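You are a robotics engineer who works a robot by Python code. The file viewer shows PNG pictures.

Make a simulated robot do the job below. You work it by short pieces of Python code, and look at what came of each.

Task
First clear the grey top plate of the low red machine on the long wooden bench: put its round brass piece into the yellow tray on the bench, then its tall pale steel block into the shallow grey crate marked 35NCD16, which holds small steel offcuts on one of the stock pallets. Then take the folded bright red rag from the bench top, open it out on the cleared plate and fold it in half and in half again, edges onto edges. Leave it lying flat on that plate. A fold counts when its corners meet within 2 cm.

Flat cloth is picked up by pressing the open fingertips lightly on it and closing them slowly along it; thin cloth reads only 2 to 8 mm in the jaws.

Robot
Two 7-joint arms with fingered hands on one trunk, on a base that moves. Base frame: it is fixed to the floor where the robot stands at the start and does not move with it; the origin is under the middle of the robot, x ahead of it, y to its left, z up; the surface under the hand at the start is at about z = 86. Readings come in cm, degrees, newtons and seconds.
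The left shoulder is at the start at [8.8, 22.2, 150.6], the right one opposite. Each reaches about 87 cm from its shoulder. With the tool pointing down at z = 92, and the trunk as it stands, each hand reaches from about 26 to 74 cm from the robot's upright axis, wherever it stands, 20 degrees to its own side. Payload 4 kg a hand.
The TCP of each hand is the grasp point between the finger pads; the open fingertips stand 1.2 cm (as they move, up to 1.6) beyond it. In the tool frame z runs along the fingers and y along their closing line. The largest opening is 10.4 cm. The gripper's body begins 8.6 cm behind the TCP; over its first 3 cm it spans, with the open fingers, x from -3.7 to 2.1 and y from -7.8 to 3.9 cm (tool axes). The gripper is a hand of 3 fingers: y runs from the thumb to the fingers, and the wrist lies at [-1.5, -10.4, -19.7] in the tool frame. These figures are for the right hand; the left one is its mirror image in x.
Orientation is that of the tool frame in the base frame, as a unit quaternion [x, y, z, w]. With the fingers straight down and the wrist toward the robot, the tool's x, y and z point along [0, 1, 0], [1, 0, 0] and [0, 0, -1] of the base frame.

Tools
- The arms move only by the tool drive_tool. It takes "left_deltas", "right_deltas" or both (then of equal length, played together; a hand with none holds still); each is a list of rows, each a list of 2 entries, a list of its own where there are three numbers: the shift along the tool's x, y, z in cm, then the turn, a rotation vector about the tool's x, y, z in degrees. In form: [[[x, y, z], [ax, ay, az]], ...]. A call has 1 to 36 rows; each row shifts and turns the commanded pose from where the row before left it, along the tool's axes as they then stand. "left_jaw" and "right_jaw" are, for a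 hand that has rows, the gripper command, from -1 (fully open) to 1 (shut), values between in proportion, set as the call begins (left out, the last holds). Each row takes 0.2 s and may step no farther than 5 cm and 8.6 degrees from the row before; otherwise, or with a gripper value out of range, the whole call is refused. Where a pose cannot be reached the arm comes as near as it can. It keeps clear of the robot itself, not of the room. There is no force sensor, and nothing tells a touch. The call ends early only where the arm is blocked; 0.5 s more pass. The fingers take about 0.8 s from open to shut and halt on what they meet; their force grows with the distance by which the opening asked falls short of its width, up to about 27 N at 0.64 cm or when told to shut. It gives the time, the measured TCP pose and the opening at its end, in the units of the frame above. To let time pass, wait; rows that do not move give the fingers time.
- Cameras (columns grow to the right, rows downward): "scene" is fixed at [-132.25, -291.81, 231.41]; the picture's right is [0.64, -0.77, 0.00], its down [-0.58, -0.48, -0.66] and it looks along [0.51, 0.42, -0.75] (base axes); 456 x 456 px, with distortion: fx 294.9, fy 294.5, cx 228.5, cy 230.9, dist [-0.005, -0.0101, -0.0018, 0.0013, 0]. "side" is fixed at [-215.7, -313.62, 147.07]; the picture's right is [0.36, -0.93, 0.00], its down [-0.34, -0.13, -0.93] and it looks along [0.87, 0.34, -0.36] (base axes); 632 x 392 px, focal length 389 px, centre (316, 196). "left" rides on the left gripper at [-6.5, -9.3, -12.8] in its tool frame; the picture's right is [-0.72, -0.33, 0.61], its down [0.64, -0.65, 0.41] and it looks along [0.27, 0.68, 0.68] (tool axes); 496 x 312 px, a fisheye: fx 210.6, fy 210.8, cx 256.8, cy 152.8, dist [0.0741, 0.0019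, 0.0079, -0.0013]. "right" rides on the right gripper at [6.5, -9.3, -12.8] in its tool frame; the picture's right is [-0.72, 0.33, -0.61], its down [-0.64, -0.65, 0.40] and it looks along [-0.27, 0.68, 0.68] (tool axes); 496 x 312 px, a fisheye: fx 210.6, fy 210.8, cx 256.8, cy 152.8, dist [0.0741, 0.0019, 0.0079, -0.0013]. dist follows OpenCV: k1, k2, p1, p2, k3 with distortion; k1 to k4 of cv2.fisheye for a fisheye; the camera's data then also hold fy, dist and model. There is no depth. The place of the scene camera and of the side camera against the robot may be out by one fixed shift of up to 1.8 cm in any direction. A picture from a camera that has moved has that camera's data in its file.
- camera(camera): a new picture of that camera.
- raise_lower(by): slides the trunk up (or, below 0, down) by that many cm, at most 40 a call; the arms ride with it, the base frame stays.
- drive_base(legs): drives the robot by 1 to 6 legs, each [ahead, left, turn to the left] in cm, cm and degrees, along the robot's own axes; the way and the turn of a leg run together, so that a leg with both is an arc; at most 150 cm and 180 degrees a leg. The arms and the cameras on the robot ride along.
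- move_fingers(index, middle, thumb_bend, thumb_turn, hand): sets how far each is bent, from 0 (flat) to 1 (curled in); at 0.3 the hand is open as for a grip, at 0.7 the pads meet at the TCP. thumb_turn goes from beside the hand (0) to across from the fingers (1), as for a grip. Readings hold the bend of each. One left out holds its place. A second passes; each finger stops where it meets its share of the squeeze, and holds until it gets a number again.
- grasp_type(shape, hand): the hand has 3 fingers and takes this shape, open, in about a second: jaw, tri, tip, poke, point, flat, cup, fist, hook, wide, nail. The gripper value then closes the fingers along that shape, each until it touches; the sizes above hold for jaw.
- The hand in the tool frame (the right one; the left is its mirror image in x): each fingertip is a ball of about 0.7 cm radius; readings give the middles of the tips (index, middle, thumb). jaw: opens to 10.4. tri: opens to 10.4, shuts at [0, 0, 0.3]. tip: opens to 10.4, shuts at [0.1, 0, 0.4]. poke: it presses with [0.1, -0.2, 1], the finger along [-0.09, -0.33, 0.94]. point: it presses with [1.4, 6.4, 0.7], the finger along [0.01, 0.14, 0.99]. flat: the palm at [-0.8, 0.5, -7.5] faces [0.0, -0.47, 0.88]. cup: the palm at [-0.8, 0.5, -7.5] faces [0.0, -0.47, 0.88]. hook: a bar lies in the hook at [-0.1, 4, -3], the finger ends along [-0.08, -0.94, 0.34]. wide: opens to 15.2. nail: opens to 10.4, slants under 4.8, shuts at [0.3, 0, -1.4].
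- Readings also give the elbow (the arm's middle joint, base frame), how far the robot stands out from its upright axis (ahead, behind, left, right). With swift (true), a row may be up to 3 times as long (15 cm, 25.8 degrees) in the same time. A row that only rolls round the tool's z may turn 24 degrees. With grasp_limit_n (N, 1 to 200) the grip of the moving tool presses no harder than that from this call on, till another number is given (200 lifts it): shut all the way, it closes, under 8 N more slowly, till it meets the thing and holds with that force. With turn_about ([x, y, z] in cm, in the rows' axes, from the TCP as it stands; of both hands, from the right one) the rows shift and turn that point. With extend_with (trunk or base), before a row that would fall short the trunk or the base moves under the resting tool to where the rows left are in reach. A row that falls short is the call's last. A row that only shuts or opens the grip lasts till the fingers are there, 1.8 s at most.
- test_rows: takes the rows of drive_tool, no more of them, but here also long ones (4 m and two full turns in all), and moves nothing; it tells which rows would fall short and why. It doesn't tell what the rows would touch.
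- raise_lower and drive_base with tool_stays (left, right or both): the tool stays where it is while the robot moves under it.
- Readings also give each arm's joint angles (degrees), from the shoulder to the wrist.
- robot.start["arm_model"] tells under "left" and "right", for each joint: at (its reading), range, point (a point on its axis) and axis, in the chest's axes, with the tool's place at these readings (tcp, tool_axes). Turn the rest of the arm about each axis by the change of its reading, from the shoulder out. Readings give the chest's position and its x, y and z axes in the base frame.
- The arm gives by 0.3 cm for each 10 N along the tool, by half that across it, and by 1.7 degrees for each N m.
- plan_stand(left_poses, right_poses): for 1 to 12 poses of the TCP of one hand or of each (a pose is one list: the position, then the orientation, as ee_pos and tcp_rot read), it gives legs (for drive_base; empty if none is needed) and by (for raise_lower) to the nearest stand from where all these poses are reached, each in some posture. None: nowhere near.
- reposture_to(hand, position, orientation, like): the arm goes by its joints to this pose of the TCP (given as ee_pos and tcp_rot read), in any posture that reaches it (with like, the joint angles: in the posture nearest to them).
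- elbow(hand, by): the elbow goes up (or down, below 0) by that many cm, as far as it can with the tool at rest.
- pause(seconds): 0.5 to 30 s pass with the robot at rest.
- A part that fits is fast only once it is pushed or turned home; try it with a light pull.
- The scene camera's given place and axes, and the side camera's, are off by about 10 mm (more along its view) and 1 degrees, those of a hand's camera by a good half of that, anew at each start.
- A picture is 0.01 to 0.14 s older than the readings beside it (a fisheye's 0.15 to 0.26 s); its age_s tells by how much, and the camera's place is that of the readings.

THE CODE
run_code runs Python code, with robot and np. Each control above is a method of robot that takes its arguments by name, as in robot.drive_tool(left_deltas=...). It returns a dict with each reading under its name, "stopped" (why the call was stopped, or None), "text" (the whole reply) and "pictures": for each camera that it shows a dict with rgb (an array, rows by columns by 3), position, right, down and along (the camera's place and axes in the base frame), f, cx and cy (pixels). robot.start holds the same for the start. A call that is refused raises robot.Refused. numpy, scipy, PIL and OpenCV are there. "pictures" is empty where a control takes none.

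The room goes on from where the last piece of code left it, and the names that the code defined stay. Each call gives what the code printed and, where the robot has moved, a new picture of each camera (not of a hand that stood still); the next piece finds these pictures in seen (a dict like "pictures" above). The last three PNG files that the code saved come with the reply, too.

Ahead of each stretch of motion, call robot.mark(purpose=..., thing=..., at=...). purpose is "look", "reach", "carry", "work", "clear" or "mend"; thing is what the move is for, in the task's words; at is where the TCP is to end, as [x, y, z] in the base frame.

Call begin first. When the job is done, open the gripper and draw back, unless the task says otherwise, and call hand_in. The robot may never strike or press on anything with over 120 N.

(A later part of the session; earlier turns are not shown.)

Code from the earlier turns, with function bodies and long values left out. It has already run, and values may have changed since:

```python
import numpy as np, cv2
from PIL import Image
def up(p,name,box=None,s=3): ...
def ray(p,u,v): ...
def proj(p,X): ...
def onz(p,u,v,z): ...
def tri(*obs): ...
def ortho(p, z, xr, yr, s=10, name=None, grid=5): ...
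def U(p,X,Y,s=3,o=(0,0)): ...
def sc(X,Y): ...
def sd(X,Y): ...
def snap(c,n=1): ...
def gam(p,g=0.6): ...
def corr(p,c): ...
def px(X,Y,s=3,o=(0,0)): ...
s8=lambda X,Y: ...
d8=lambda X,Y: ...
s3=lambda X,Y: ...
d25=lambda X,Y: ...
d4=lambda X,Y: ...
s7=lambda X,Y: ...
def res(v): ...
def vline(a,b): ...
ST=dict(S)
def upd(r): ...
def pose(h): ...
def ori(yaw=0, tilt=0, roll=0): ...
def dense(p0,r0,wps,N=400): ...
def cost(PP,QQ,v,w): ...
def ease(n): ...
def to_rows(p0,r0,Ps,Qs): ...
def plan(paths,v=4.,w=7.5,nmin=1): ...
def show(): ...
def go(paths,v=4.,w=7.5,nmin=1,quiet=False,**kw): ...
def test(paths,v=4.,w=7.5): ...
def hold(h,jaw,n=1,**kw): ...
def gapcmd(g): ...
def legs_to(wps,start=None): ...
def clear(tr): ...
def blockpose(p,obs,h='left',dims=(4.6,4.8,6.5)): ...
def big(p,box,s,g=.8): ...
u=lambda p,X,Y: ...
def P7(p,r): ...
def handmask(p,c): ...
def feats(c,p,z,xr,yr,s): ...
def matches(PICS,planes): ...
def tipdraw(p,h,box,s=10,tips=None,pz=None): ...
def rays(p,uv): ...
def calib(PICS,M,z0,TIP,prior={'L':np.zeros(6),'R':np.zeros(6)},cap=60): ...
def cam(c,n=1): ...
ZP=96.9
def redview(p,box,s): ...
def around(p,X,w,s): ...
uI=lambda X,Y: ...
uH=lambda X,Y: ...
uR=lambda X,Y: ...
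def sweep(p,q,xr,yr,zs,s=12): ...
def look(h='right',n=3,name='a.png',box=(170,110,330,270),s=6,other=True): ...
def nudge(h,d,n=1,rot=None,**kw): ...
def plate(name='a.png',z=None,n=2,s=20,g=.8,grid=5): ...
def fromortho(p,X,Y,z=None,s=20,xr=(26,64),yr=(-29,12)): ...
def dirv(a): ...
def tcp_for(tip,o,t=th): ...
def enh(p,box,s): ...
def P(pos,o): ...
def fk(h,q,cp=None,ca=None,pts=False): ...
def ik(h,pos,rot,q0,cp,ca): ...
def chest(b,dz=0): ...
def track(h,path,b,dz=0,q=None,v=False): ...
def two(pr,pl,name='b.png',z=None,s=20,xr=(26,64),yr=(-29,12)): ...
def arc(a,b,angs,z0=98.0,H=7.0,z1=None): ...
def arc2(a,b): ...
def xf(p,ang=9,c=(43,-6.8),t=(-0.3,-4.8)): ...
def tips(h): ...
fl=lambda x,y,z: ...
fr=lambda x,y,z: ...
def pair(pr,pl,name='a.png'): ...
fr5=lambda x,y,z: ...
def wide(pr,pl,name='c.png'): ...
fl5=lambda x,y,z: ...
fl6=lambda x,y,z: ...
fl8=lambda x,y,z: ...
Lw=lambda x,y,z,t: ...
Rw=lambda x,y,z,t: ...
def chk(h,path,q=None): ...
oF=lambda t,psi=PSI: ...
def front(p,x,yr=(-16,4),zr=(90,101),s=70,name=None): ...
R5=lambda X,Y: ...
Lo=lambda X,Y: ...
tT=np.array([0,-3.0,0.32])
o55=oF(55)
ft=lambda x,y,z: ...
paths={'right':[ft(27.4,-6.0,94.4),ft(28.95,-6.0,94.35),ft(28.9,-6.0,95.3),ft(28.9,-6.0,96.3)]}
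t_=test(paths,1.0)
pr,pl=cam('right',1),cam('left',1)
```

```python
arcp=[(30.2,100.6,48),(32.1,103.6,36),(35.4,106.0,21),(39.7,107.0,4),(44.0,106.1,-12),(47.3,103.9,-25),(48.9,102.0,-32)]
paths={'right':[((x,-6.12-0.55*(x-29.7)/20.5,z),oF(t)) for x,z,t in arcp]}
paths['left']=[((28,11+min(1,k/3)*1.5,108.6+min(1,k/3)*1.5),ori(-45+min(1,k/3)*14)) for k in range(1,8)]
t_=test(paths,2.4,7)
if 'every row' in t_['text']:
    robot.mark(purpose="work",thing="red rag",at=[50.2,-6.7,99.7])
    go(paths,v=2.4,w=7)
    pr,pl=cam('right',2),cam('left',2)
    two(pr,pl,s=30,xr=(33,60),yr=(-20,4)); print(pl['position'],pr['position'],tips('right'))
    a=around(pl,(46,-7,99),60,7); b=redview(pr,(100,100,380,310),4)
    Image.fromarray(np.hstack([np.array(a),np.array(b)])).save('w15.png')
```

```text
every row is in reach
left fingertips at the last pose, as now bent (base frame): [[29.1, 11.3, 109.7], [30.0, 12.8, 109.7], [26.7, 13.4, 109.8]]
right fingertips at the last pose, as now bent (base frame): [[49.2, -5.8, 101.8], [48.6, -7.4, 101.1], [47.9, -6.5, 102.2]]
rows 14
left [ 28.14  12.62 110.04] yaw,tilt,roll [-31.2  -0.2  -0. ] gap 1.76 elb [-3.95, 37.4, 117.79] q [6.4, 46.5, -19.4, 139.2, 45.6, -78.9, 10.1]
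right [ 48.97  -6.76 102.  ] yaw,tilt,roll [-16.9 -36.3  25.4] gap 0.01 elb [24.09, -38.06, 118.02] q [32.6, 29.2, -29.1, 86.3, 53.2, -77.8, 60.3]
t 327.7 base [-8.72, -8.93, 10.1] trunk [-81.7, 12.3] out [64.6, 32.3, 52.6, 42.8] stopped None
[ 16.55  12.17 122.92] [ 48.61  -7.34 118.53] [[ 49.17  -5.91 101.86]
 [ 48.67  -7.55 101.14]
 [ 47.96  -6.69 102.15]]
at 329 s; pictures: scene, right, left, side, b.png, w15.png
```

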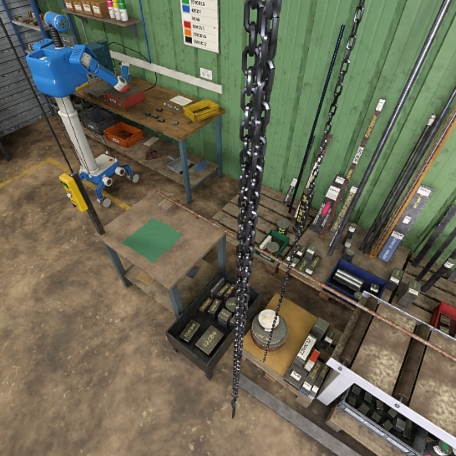

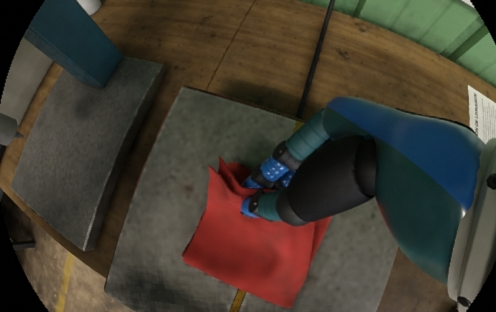

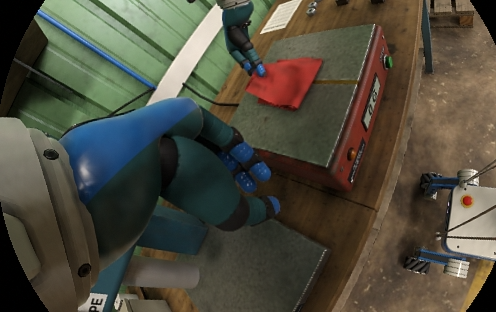

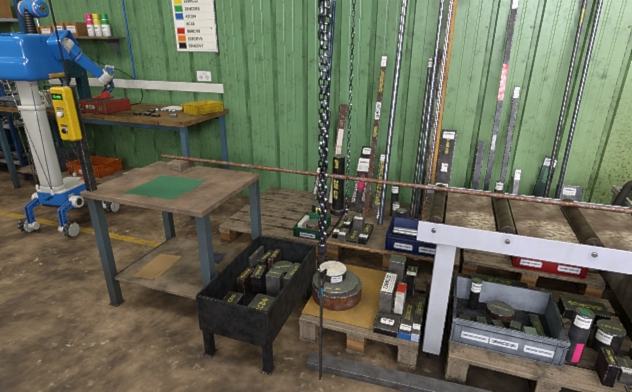

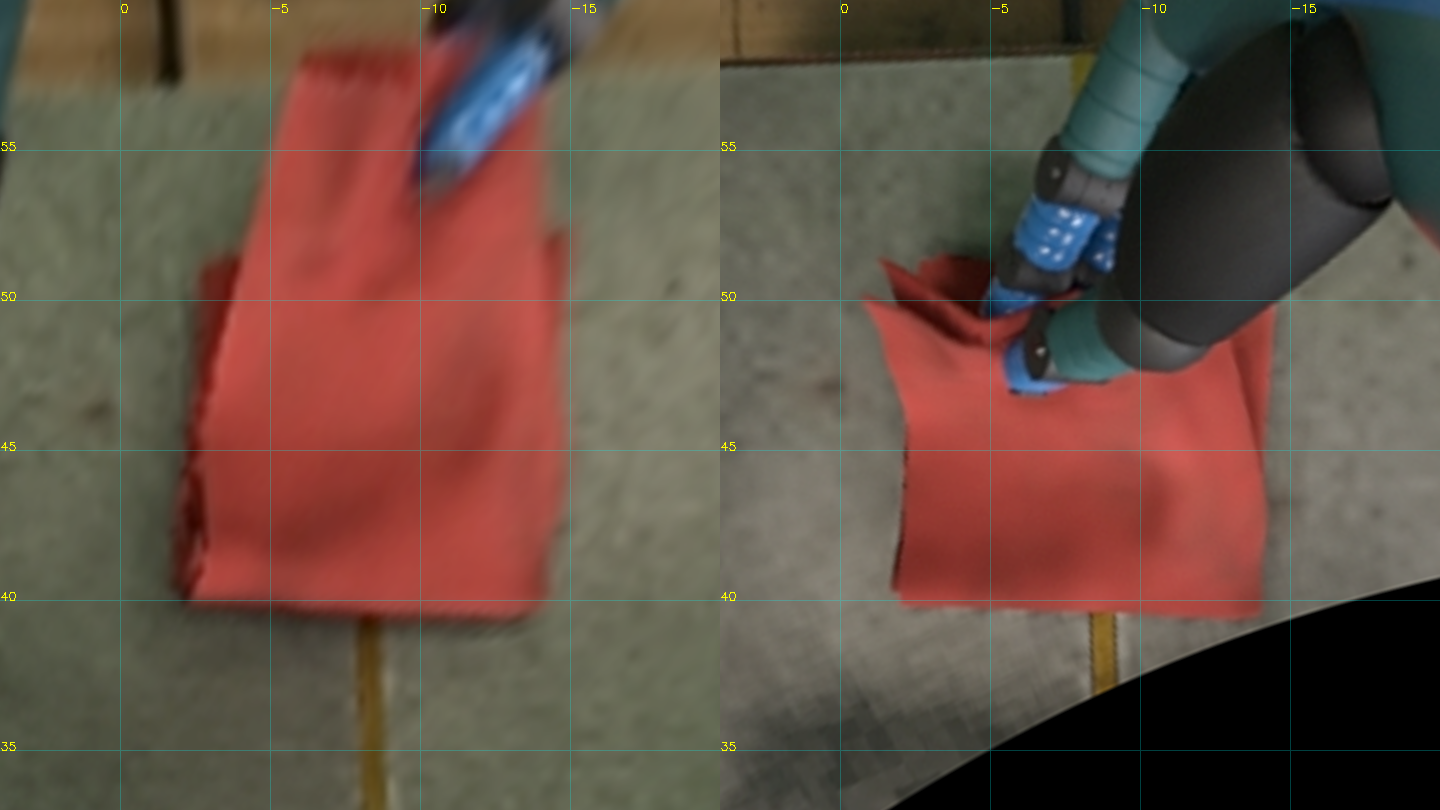

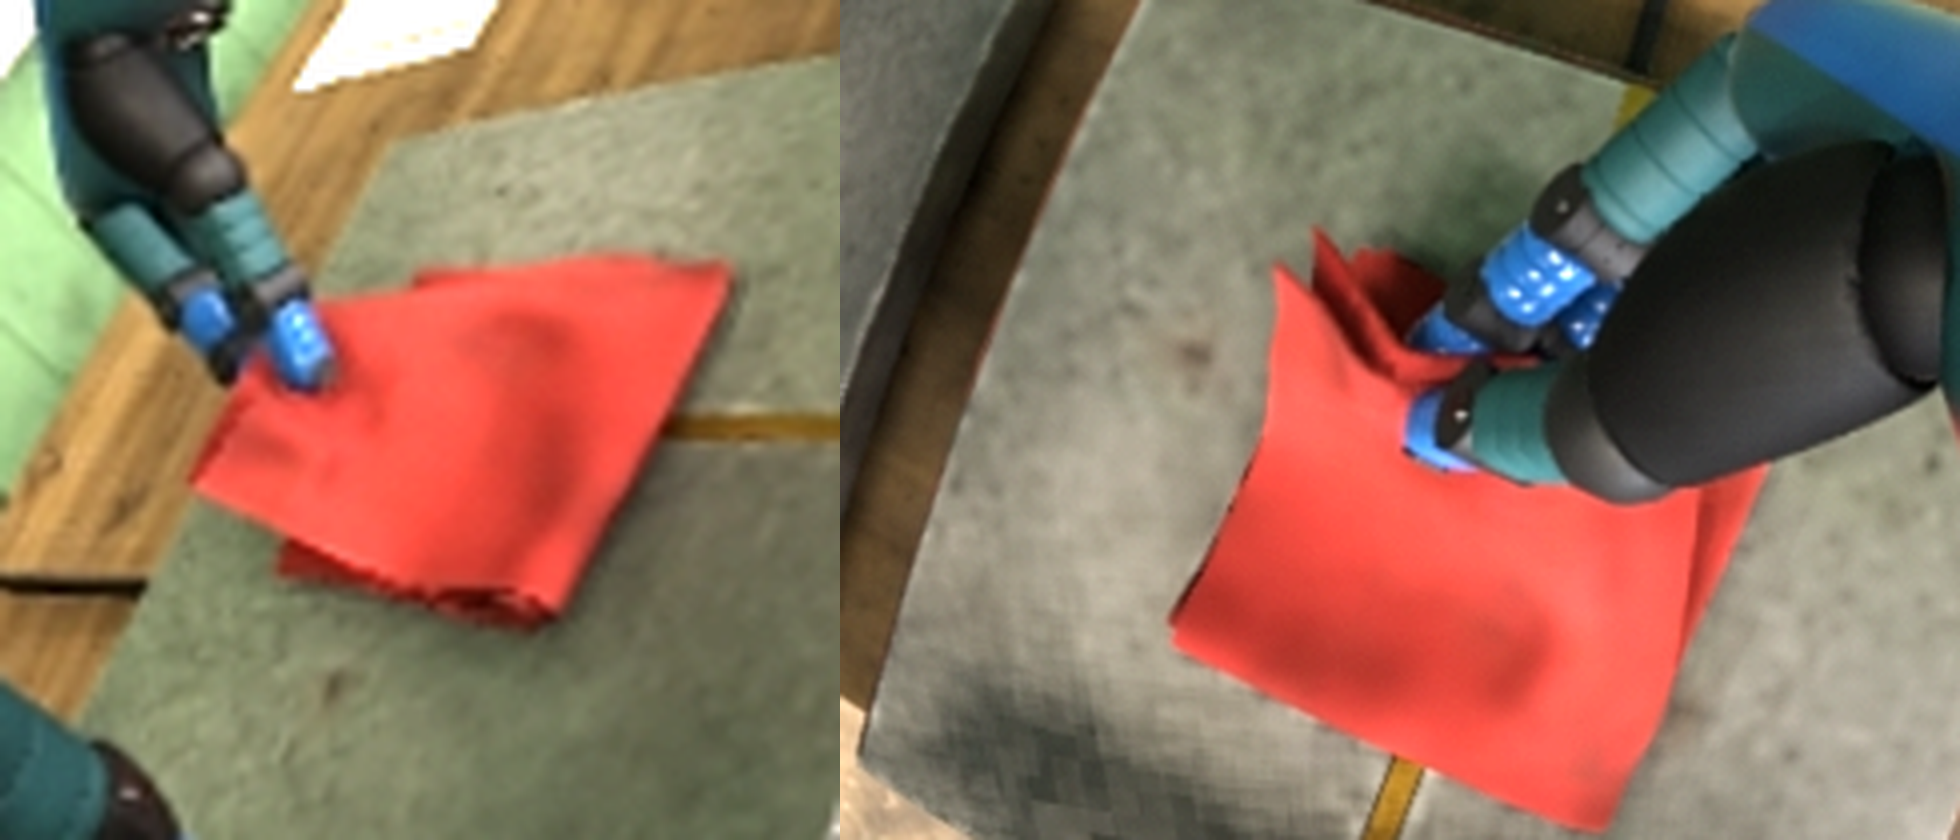

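```python
robot.mark(purpose="work",thing="red rag",at=[49.85,-6.8,99.9])
go({'right':[((49.55,-6.8,100.9),oF(-36)),((49.85,-6.85,99.9),oF(-39))]},v=1.0)
prA,plA=cam('right',1),cam('left',1)
robot.mark(purpose="clear",thing="red rag",at=[52,-9,108])
go({'right':[((50.3,-6.85,100.1),oF(-39)),((51.8,-6.85,100.5),oF(-37)),((53.5,-6.9,101.6),oF(-32)),((54,-7.5,104),oF(-24)),((53,-9,107),oF(-15))]},v=1.5,right_jaw=gapcmd(1.8))
pr,pl=cam('right',3),cam('left',3)
two(prA,plA,'c.png',s=30,xr=(33,60),yr=(-20,4))
two(pr,pl,s=40,xr=(36,57),yr=(-18,1)); print(pl['position'],pr['position'])
a=around(pl,(46,-7,98),42,10); b=around(pr,(46,-7,98),105,4)
Image.fromarray(np.hstack([np.array(a),np.array(b)])).save('w16.png') if a.height==b.height else b.save('w16.png')
```

```text
rows 4
left [ 28.13  12.64 110.03] yaw,tilt,roll [-31.2  -0.2  -0. ] gap 1.76 elb [-3.95, 37.4, 117.79] q [6.4, 46.5, -19.4, 139.2, 45.6, -78.9, 10.1]
right [49.82 -6.69 99.96] yaw,tilt,roll [-20.  -43.   22.7] gap 0.01 elb [25.54, -36.95, 118.52] q [35.9, 26.7, -29.2, 75.8, 56.9, -79.4, 56.9]
t 330.9 base [-8.72, -8.93, 10.1] trunk [-81.7, 12.3] out [65.9, 32.3, 52.6, 41.1] stopped None
rows 8
left [ 28.13  12.62 110.03] yaw,tilt,roll [-31.2  -0.3   0. ] gap 1.76 elb [-4.22, 37.37, 117.71] q [6.4, 46.5, -19.4, 139.1, 45.6, -78.9, 10.1]
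right [ 52.86  -8.99 106.97] yaw,tilt,roll [ -8.7 -17.1  28.7] gap 1.73 elb [23.6, -41.58, 118.97] q [31.1, 35.0, -27.6, 96.4, 44.8, -70.9, 61.0]
t 333.7 base [-8.72, -8.93, 10.1] trunk [-81.7, 12.3] out [66.4, 32.3, 52.5, 45.9] stopped None
[ 16.56  12.15 122.92] [ 47.55  -9.62 122.62]
at 334 s; pictures: scene, right, side, c.png, b.png, w16.png
```

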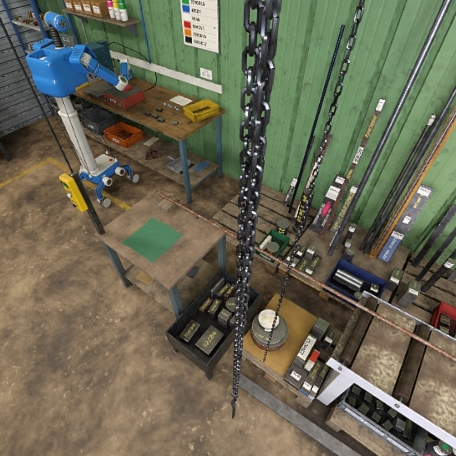

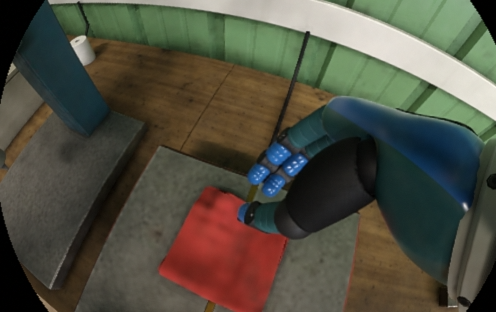

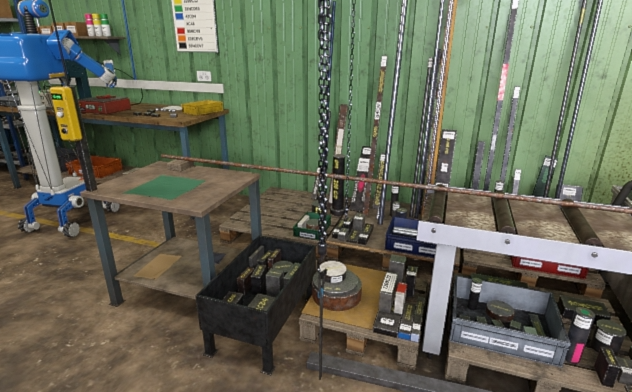

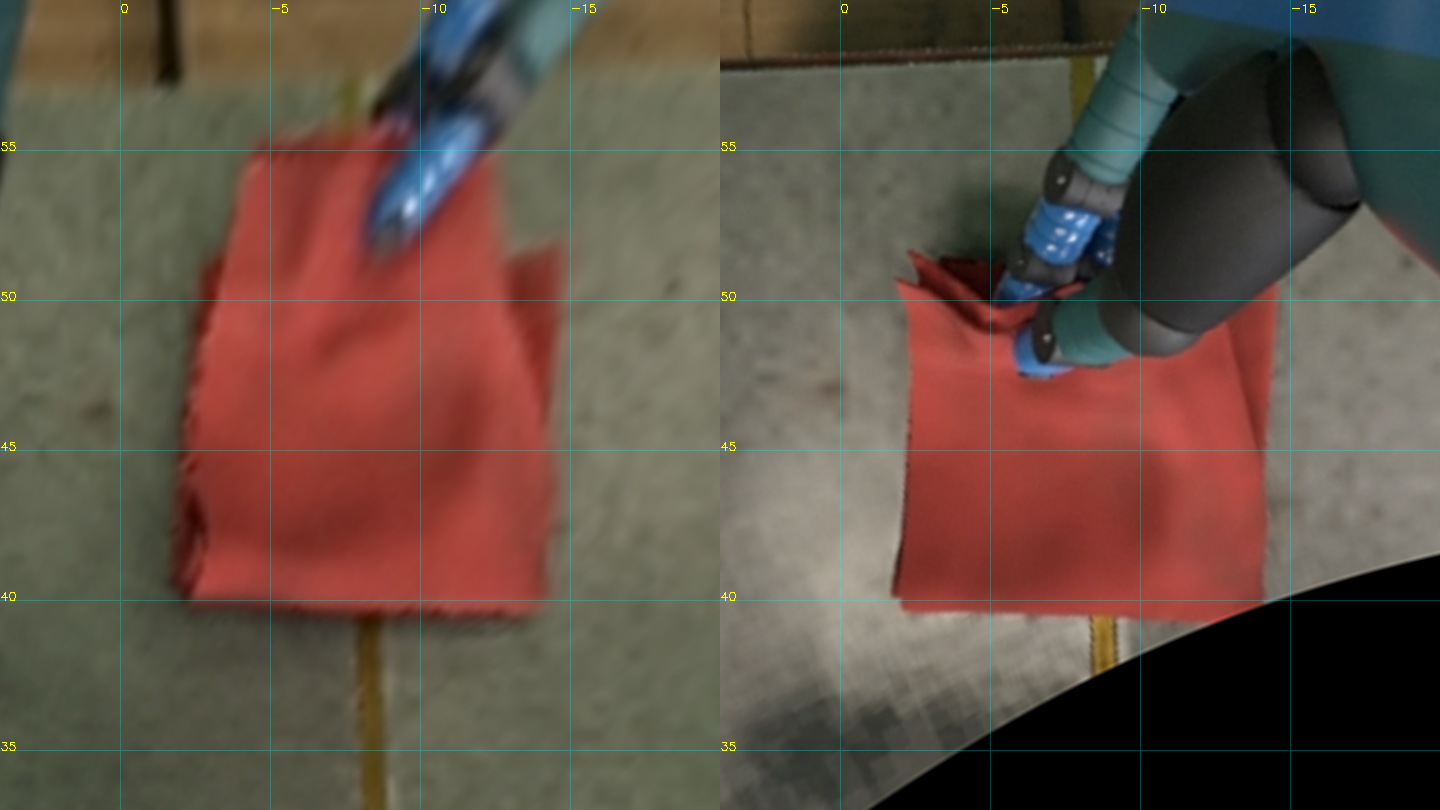

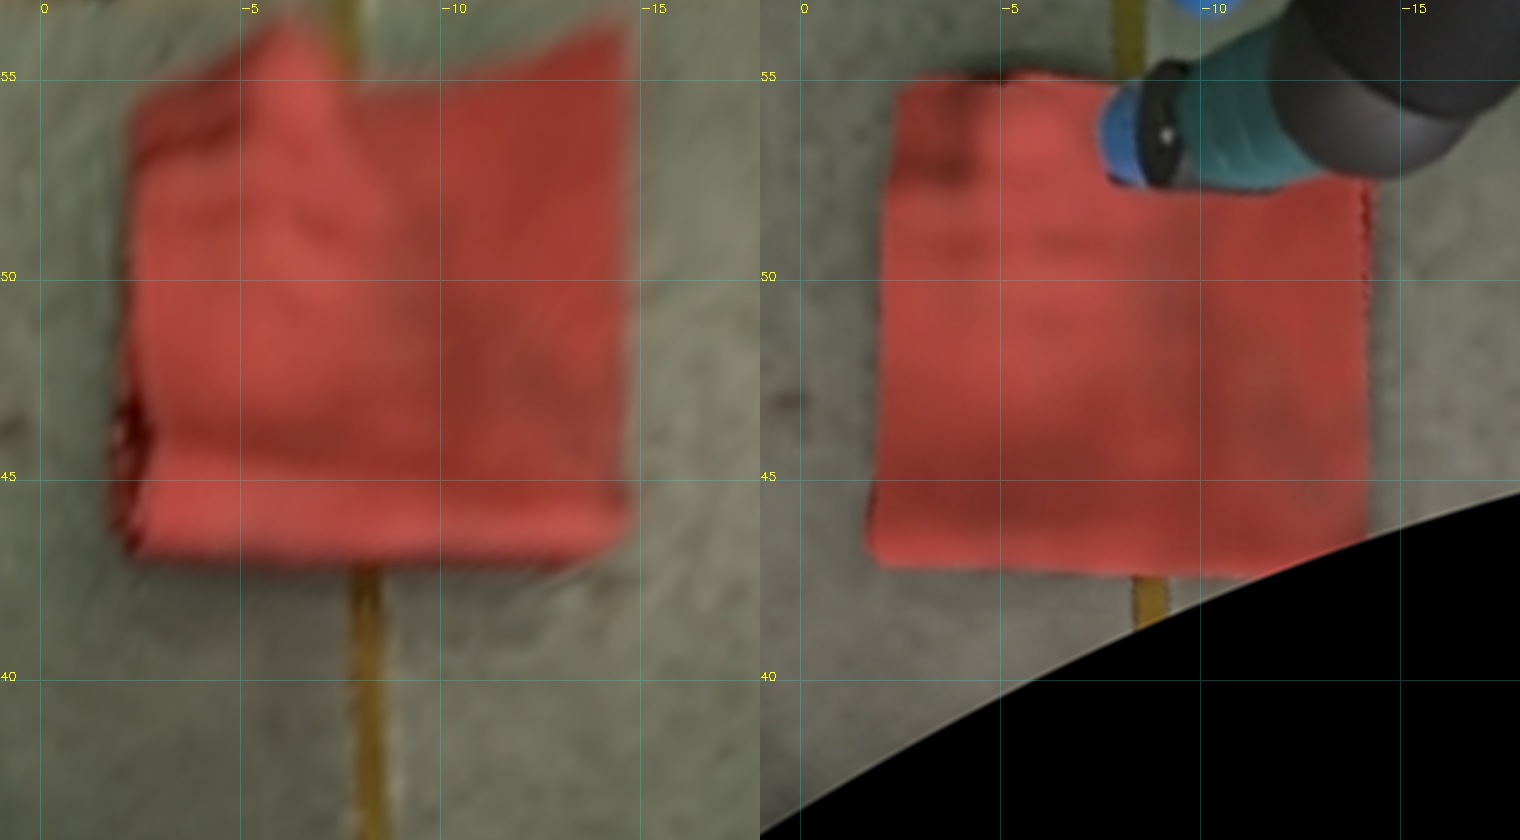

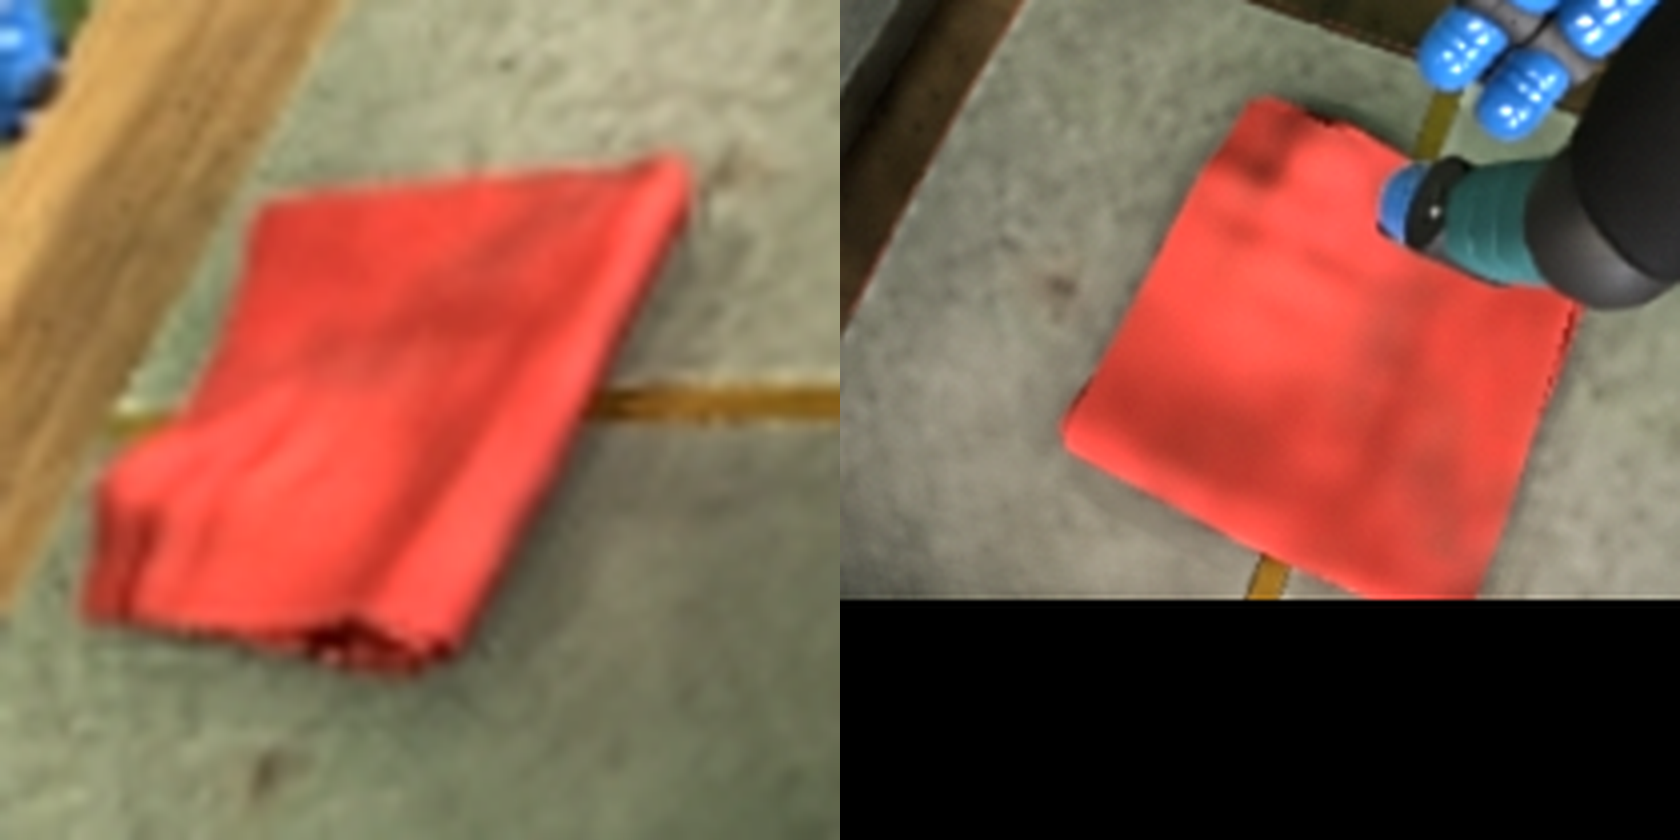

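```python
pr,pl=cam('right',8),cam('left',8)
two(pr,pl,s=100,xr=(50,58),yr=(-8,0))
a=around(pl,(53,-3,97.6),20,22); b=around(pr,(54,-4,97.8),40,11)
Image.fromarray(np.hstack([np.array(a),np.array(b)])).save('w17.png')
```

```text
at 334 s; pictures: b.png, w17.png
```

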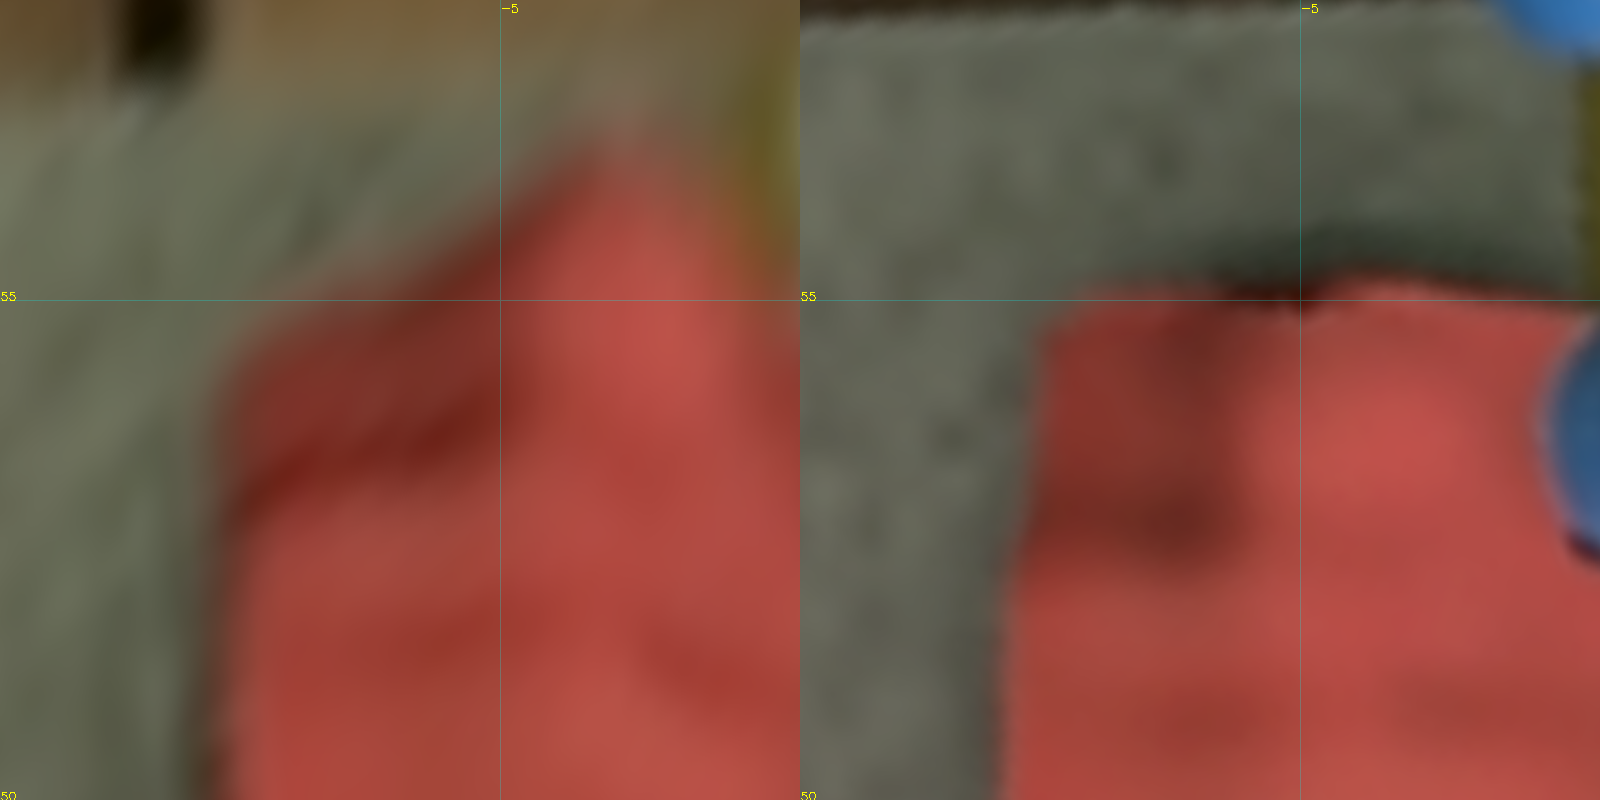

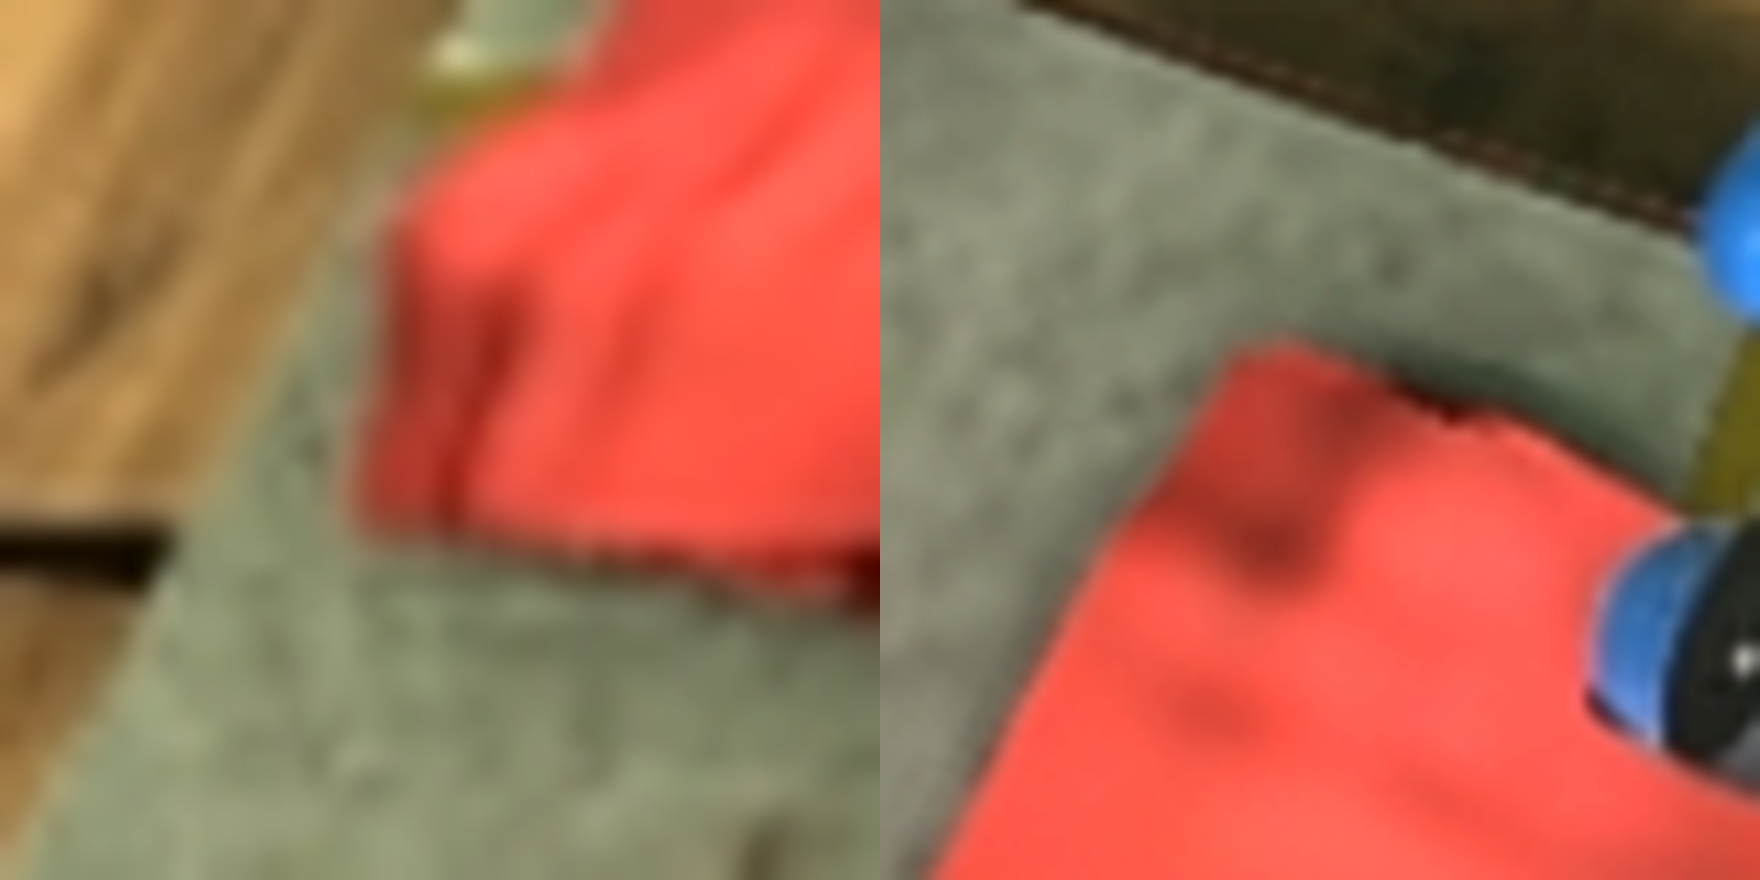

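```python
paths={'right':[((56,-6,106),ori(-15,15,14)),((59,-3.5,102),ori(-20,42))]}
t_=test(paths,4,7)
if 'every row' in t_['text']:
    robot.mark(purpose="look",thing="red rag",at=[59,-3.5,102])
    go(paths,v=4,w=7)
    pr2=cam('right',8); print(pr2['position'])
    def sidev(p,y,xr=(41,58),zr=(95,102),s=100):
        xs=np.arange(xr[1],xr[0],-1/s); zs=np.arange(zr[1],zr[0],-1/s); X,Zz=np.meshgrid(xs,zs)
        uv=proj(p,np.stack([X,np.full_like(X,y),Zz],-1)).astype(np.float32)
        im=cv2.remap(gam(p,.8)['rgb'],uv[...,0],uv[...,1],cv2.INTER_CUBIC).copy()
        for x in range(xr[0]+1,xr[1]): c=int((xr[1]-x)*s); cv2.line(im,(c,0),(c,20),(0,255,255),1); cv2.putText(im,str(x),(c+2,34),0,.5,(255,255,0),1)
        for z in range(zr[0]+1,zr[1]): r=int((zr[1]-z)*s); cv2.line(im,(0,r),(20,r),(0,255,255),1); cv2.putText(im,str(z),(22,r),0,.5,(255,255,0),1)
        return im
    Image.fromarray(sidev(pr2,-2.4)).save('w18.png')
    around(pr2,(53,-3,97.6),55,10).save('w19.png')
```

```text
every row is in reach
right fingertips at the last pose, as now bent (base frame): [[60.7, -3.4, 102.7], [60.1, -5.0, 102.7], [58.1, -3.1, 100.6]]
rows 12
left [ 28.11  12.68 110.03] yaw,tilt,roll [-31.2  -0.2  -0. ] gap 1.76 elb [-3.95, 37.26, 117.89] q [6.4, 46.4, -19.4, 139.1, 45.6, -78.9, 10.1]
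right [ 59.25  -3.52 101.92] yaw,tilt,roll [-19.7  41.9   0.2] gap 1.73 elb [24.79, -26.29, 117.49] q [41.6, 10.3, -60.3, 67.4, -38.1, -85.6, 99.0]
t 337.2 base [-8.72, -8.93, 10.1] trunk [-81.7, 12.3] out [70.7, 32.3, 52.6, 30.3] stopped None
[ 47.15   7.49 104.93]
at 337 s; pictures: scene, right, side, w18.png, w19.png
```

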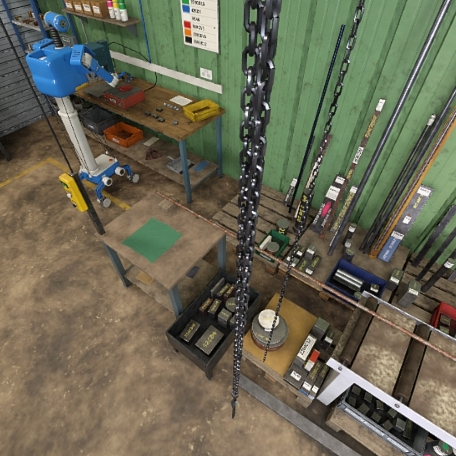

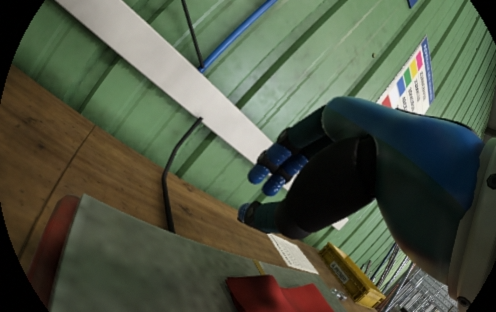

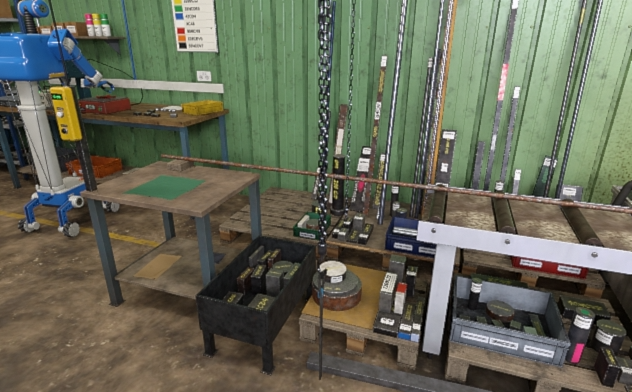

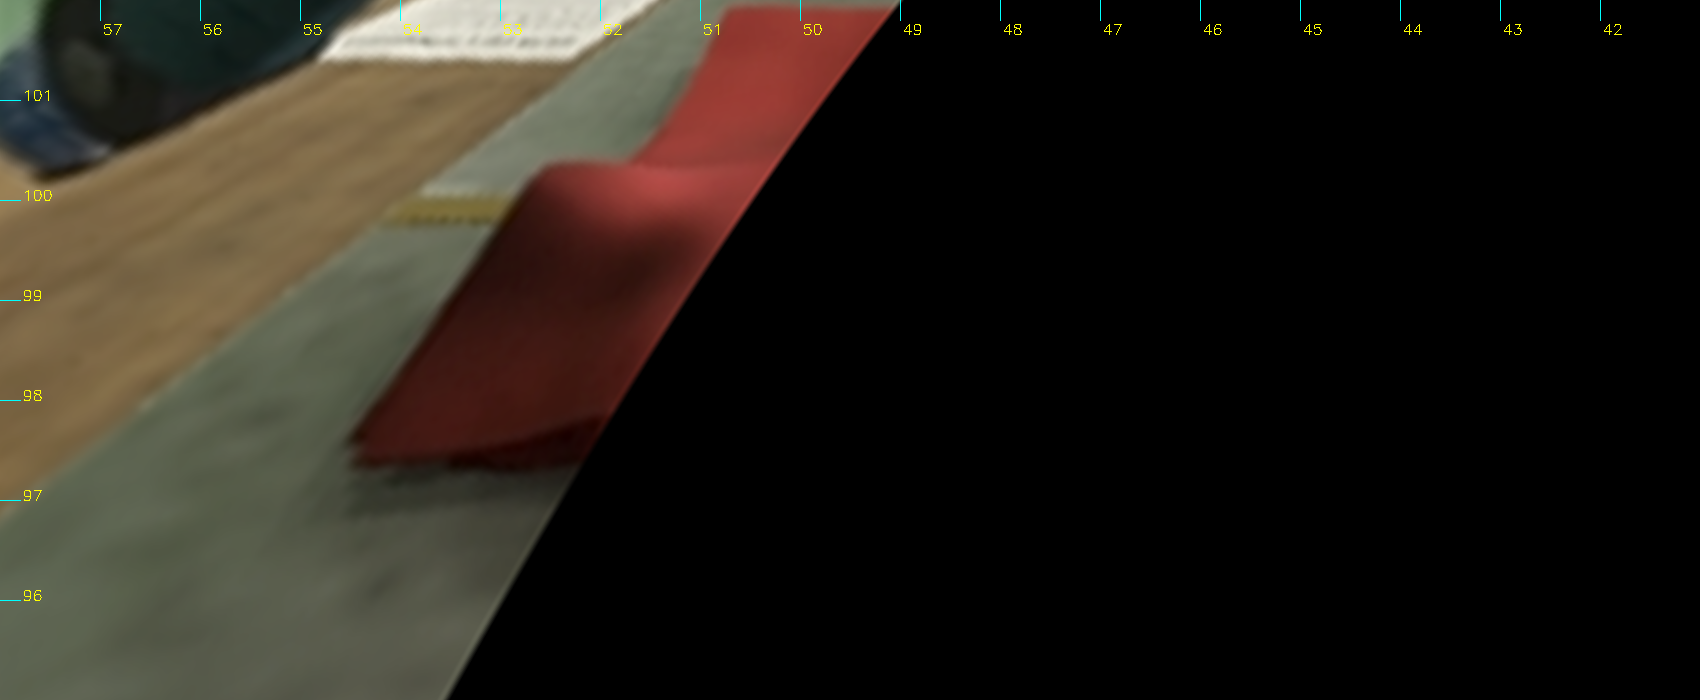

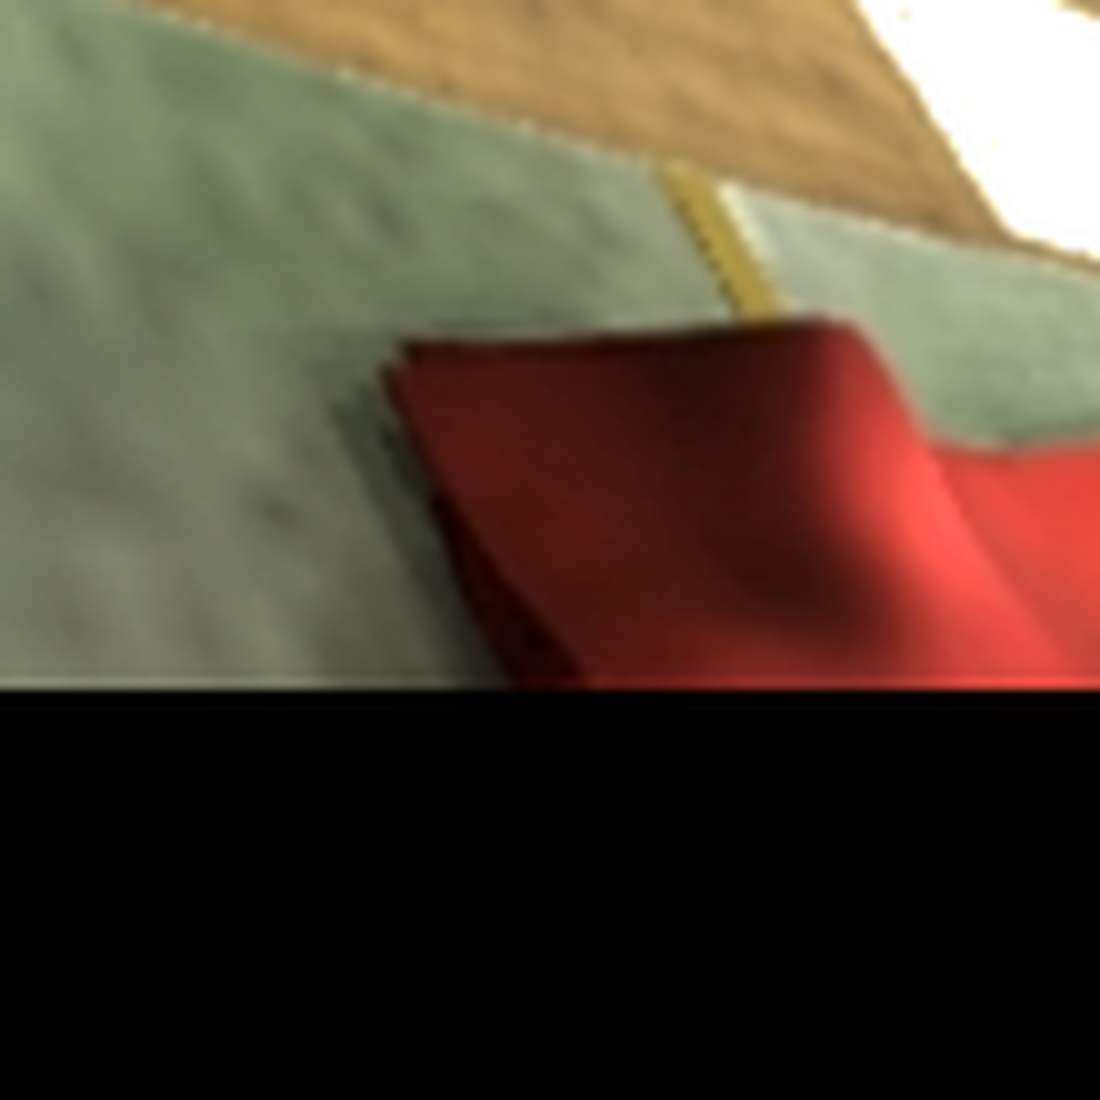

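```python
pr2=cam('right',16)
q=dict(pr2); f=pr2['rgb'].astype(float); q['rgb']=np.clip(255*(f/110)**.7,0,255).astype(np.uint8)
im=sidev(q,-2.5,xr=(51,56),zr=(96,99),s=300); Image.fromarray(im).save('w20.png')
```

```text
at 337 s; pictures: w20.png
```

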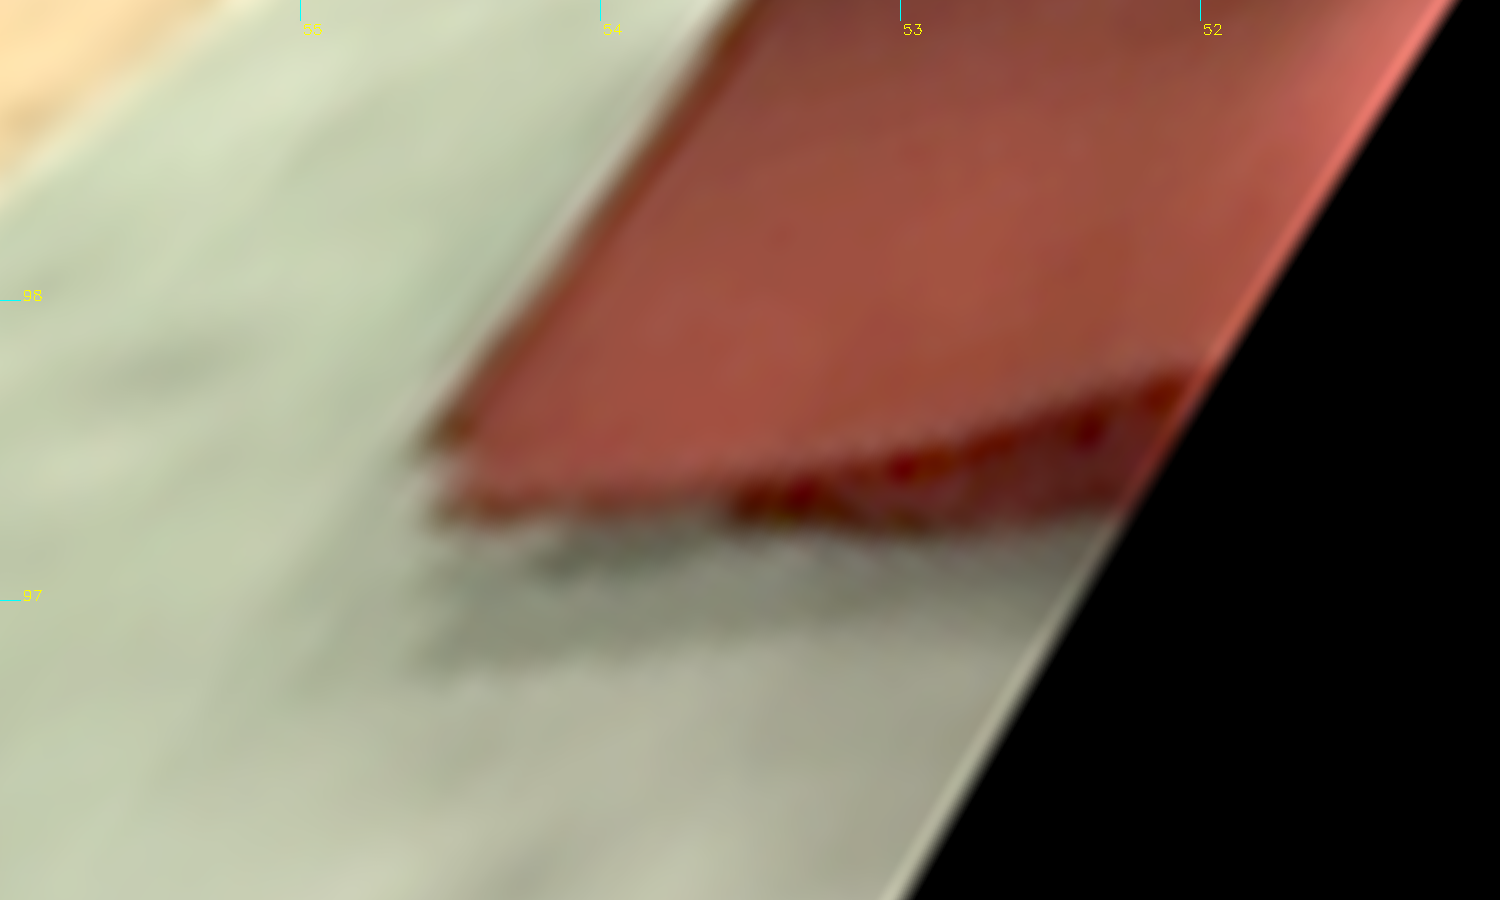

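```python
paths={'right':[((56,-6,107.5),ori(-12,33)),((47,-17,112),ori(8,15)),((38,-25,113),ori(22,3))],'left':[((27.5,13,110),ori(-30)),((26.5,14,109.5),ori(-28)),((25.5,15,109),ori(-26))]}
t_=test(paths,4,7)
if 'every row' in t_['text']:
    robot.mark(purpose="clear",thing="red rag",at=[38,-25,113])
    go(paths,v=4,w=7,left_jaw=-1,right_jaw=-1,grasp_limit_n=200)
    pr,pl=plate('b.png',n=4)
    sc,sd=cam('scene',6),cam('side',6)
    def crop(p,box,s): return Image.fromarray(p['rgb']).crop(box).resize(((box[2]-box[0])*s,(box[3]-box[1])*s),Image.BICUBIC)
    a=crop(sc,(90,70,230,140),7); b=crop(sd,(440,270,600,370),6)
    W=Image.new('RGB',(a.width+b.width,max(a.height,b.height))); W.paste(a,(0,0)); W.paste(b,(a.width,0)); W.save('w21.png')
```

```text
every row is in reach
left fingertips at the last pose, as now bent (base frame): [[26.6, 13.7, 108.7], [27.3, 15.2, 108.7], [24.1, 15.6, 108.8]]
right fingertips at the last pose, as now bent (base frame): [[39.1, -23.8, 112.7], [39.7, -25.4, 112.7], [36.2, -25.6, 112.6]]
rows 10
left [ 25.49  14.8  109.19] yaw,tilt,roll [-25.8  -0.1   0.1] gap 9.55 elb [-8.45, 37.75, 118.35] q [-2.1, 49.0, -15.2, 142.8, 43.0, -76.4, 12.3]
right [ 37.85 -24.93 113.16] yaw,tilt,roll [21.6  3.1 -0.4] gap 9.64 elb [13.75, -59.4, 134.63] q [12.0, 80.5, -27.0, 142.5, 39.4, -62.8, 56.7]
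t 340.4 base [-8.72, -8.93, 10.1] trunk [-81.7, 12.3] out [50.8, 32.4, 53.9, 60.7] stopped None
at 349 s; pictures: scene, right, left, side, b.png, w21.png
```

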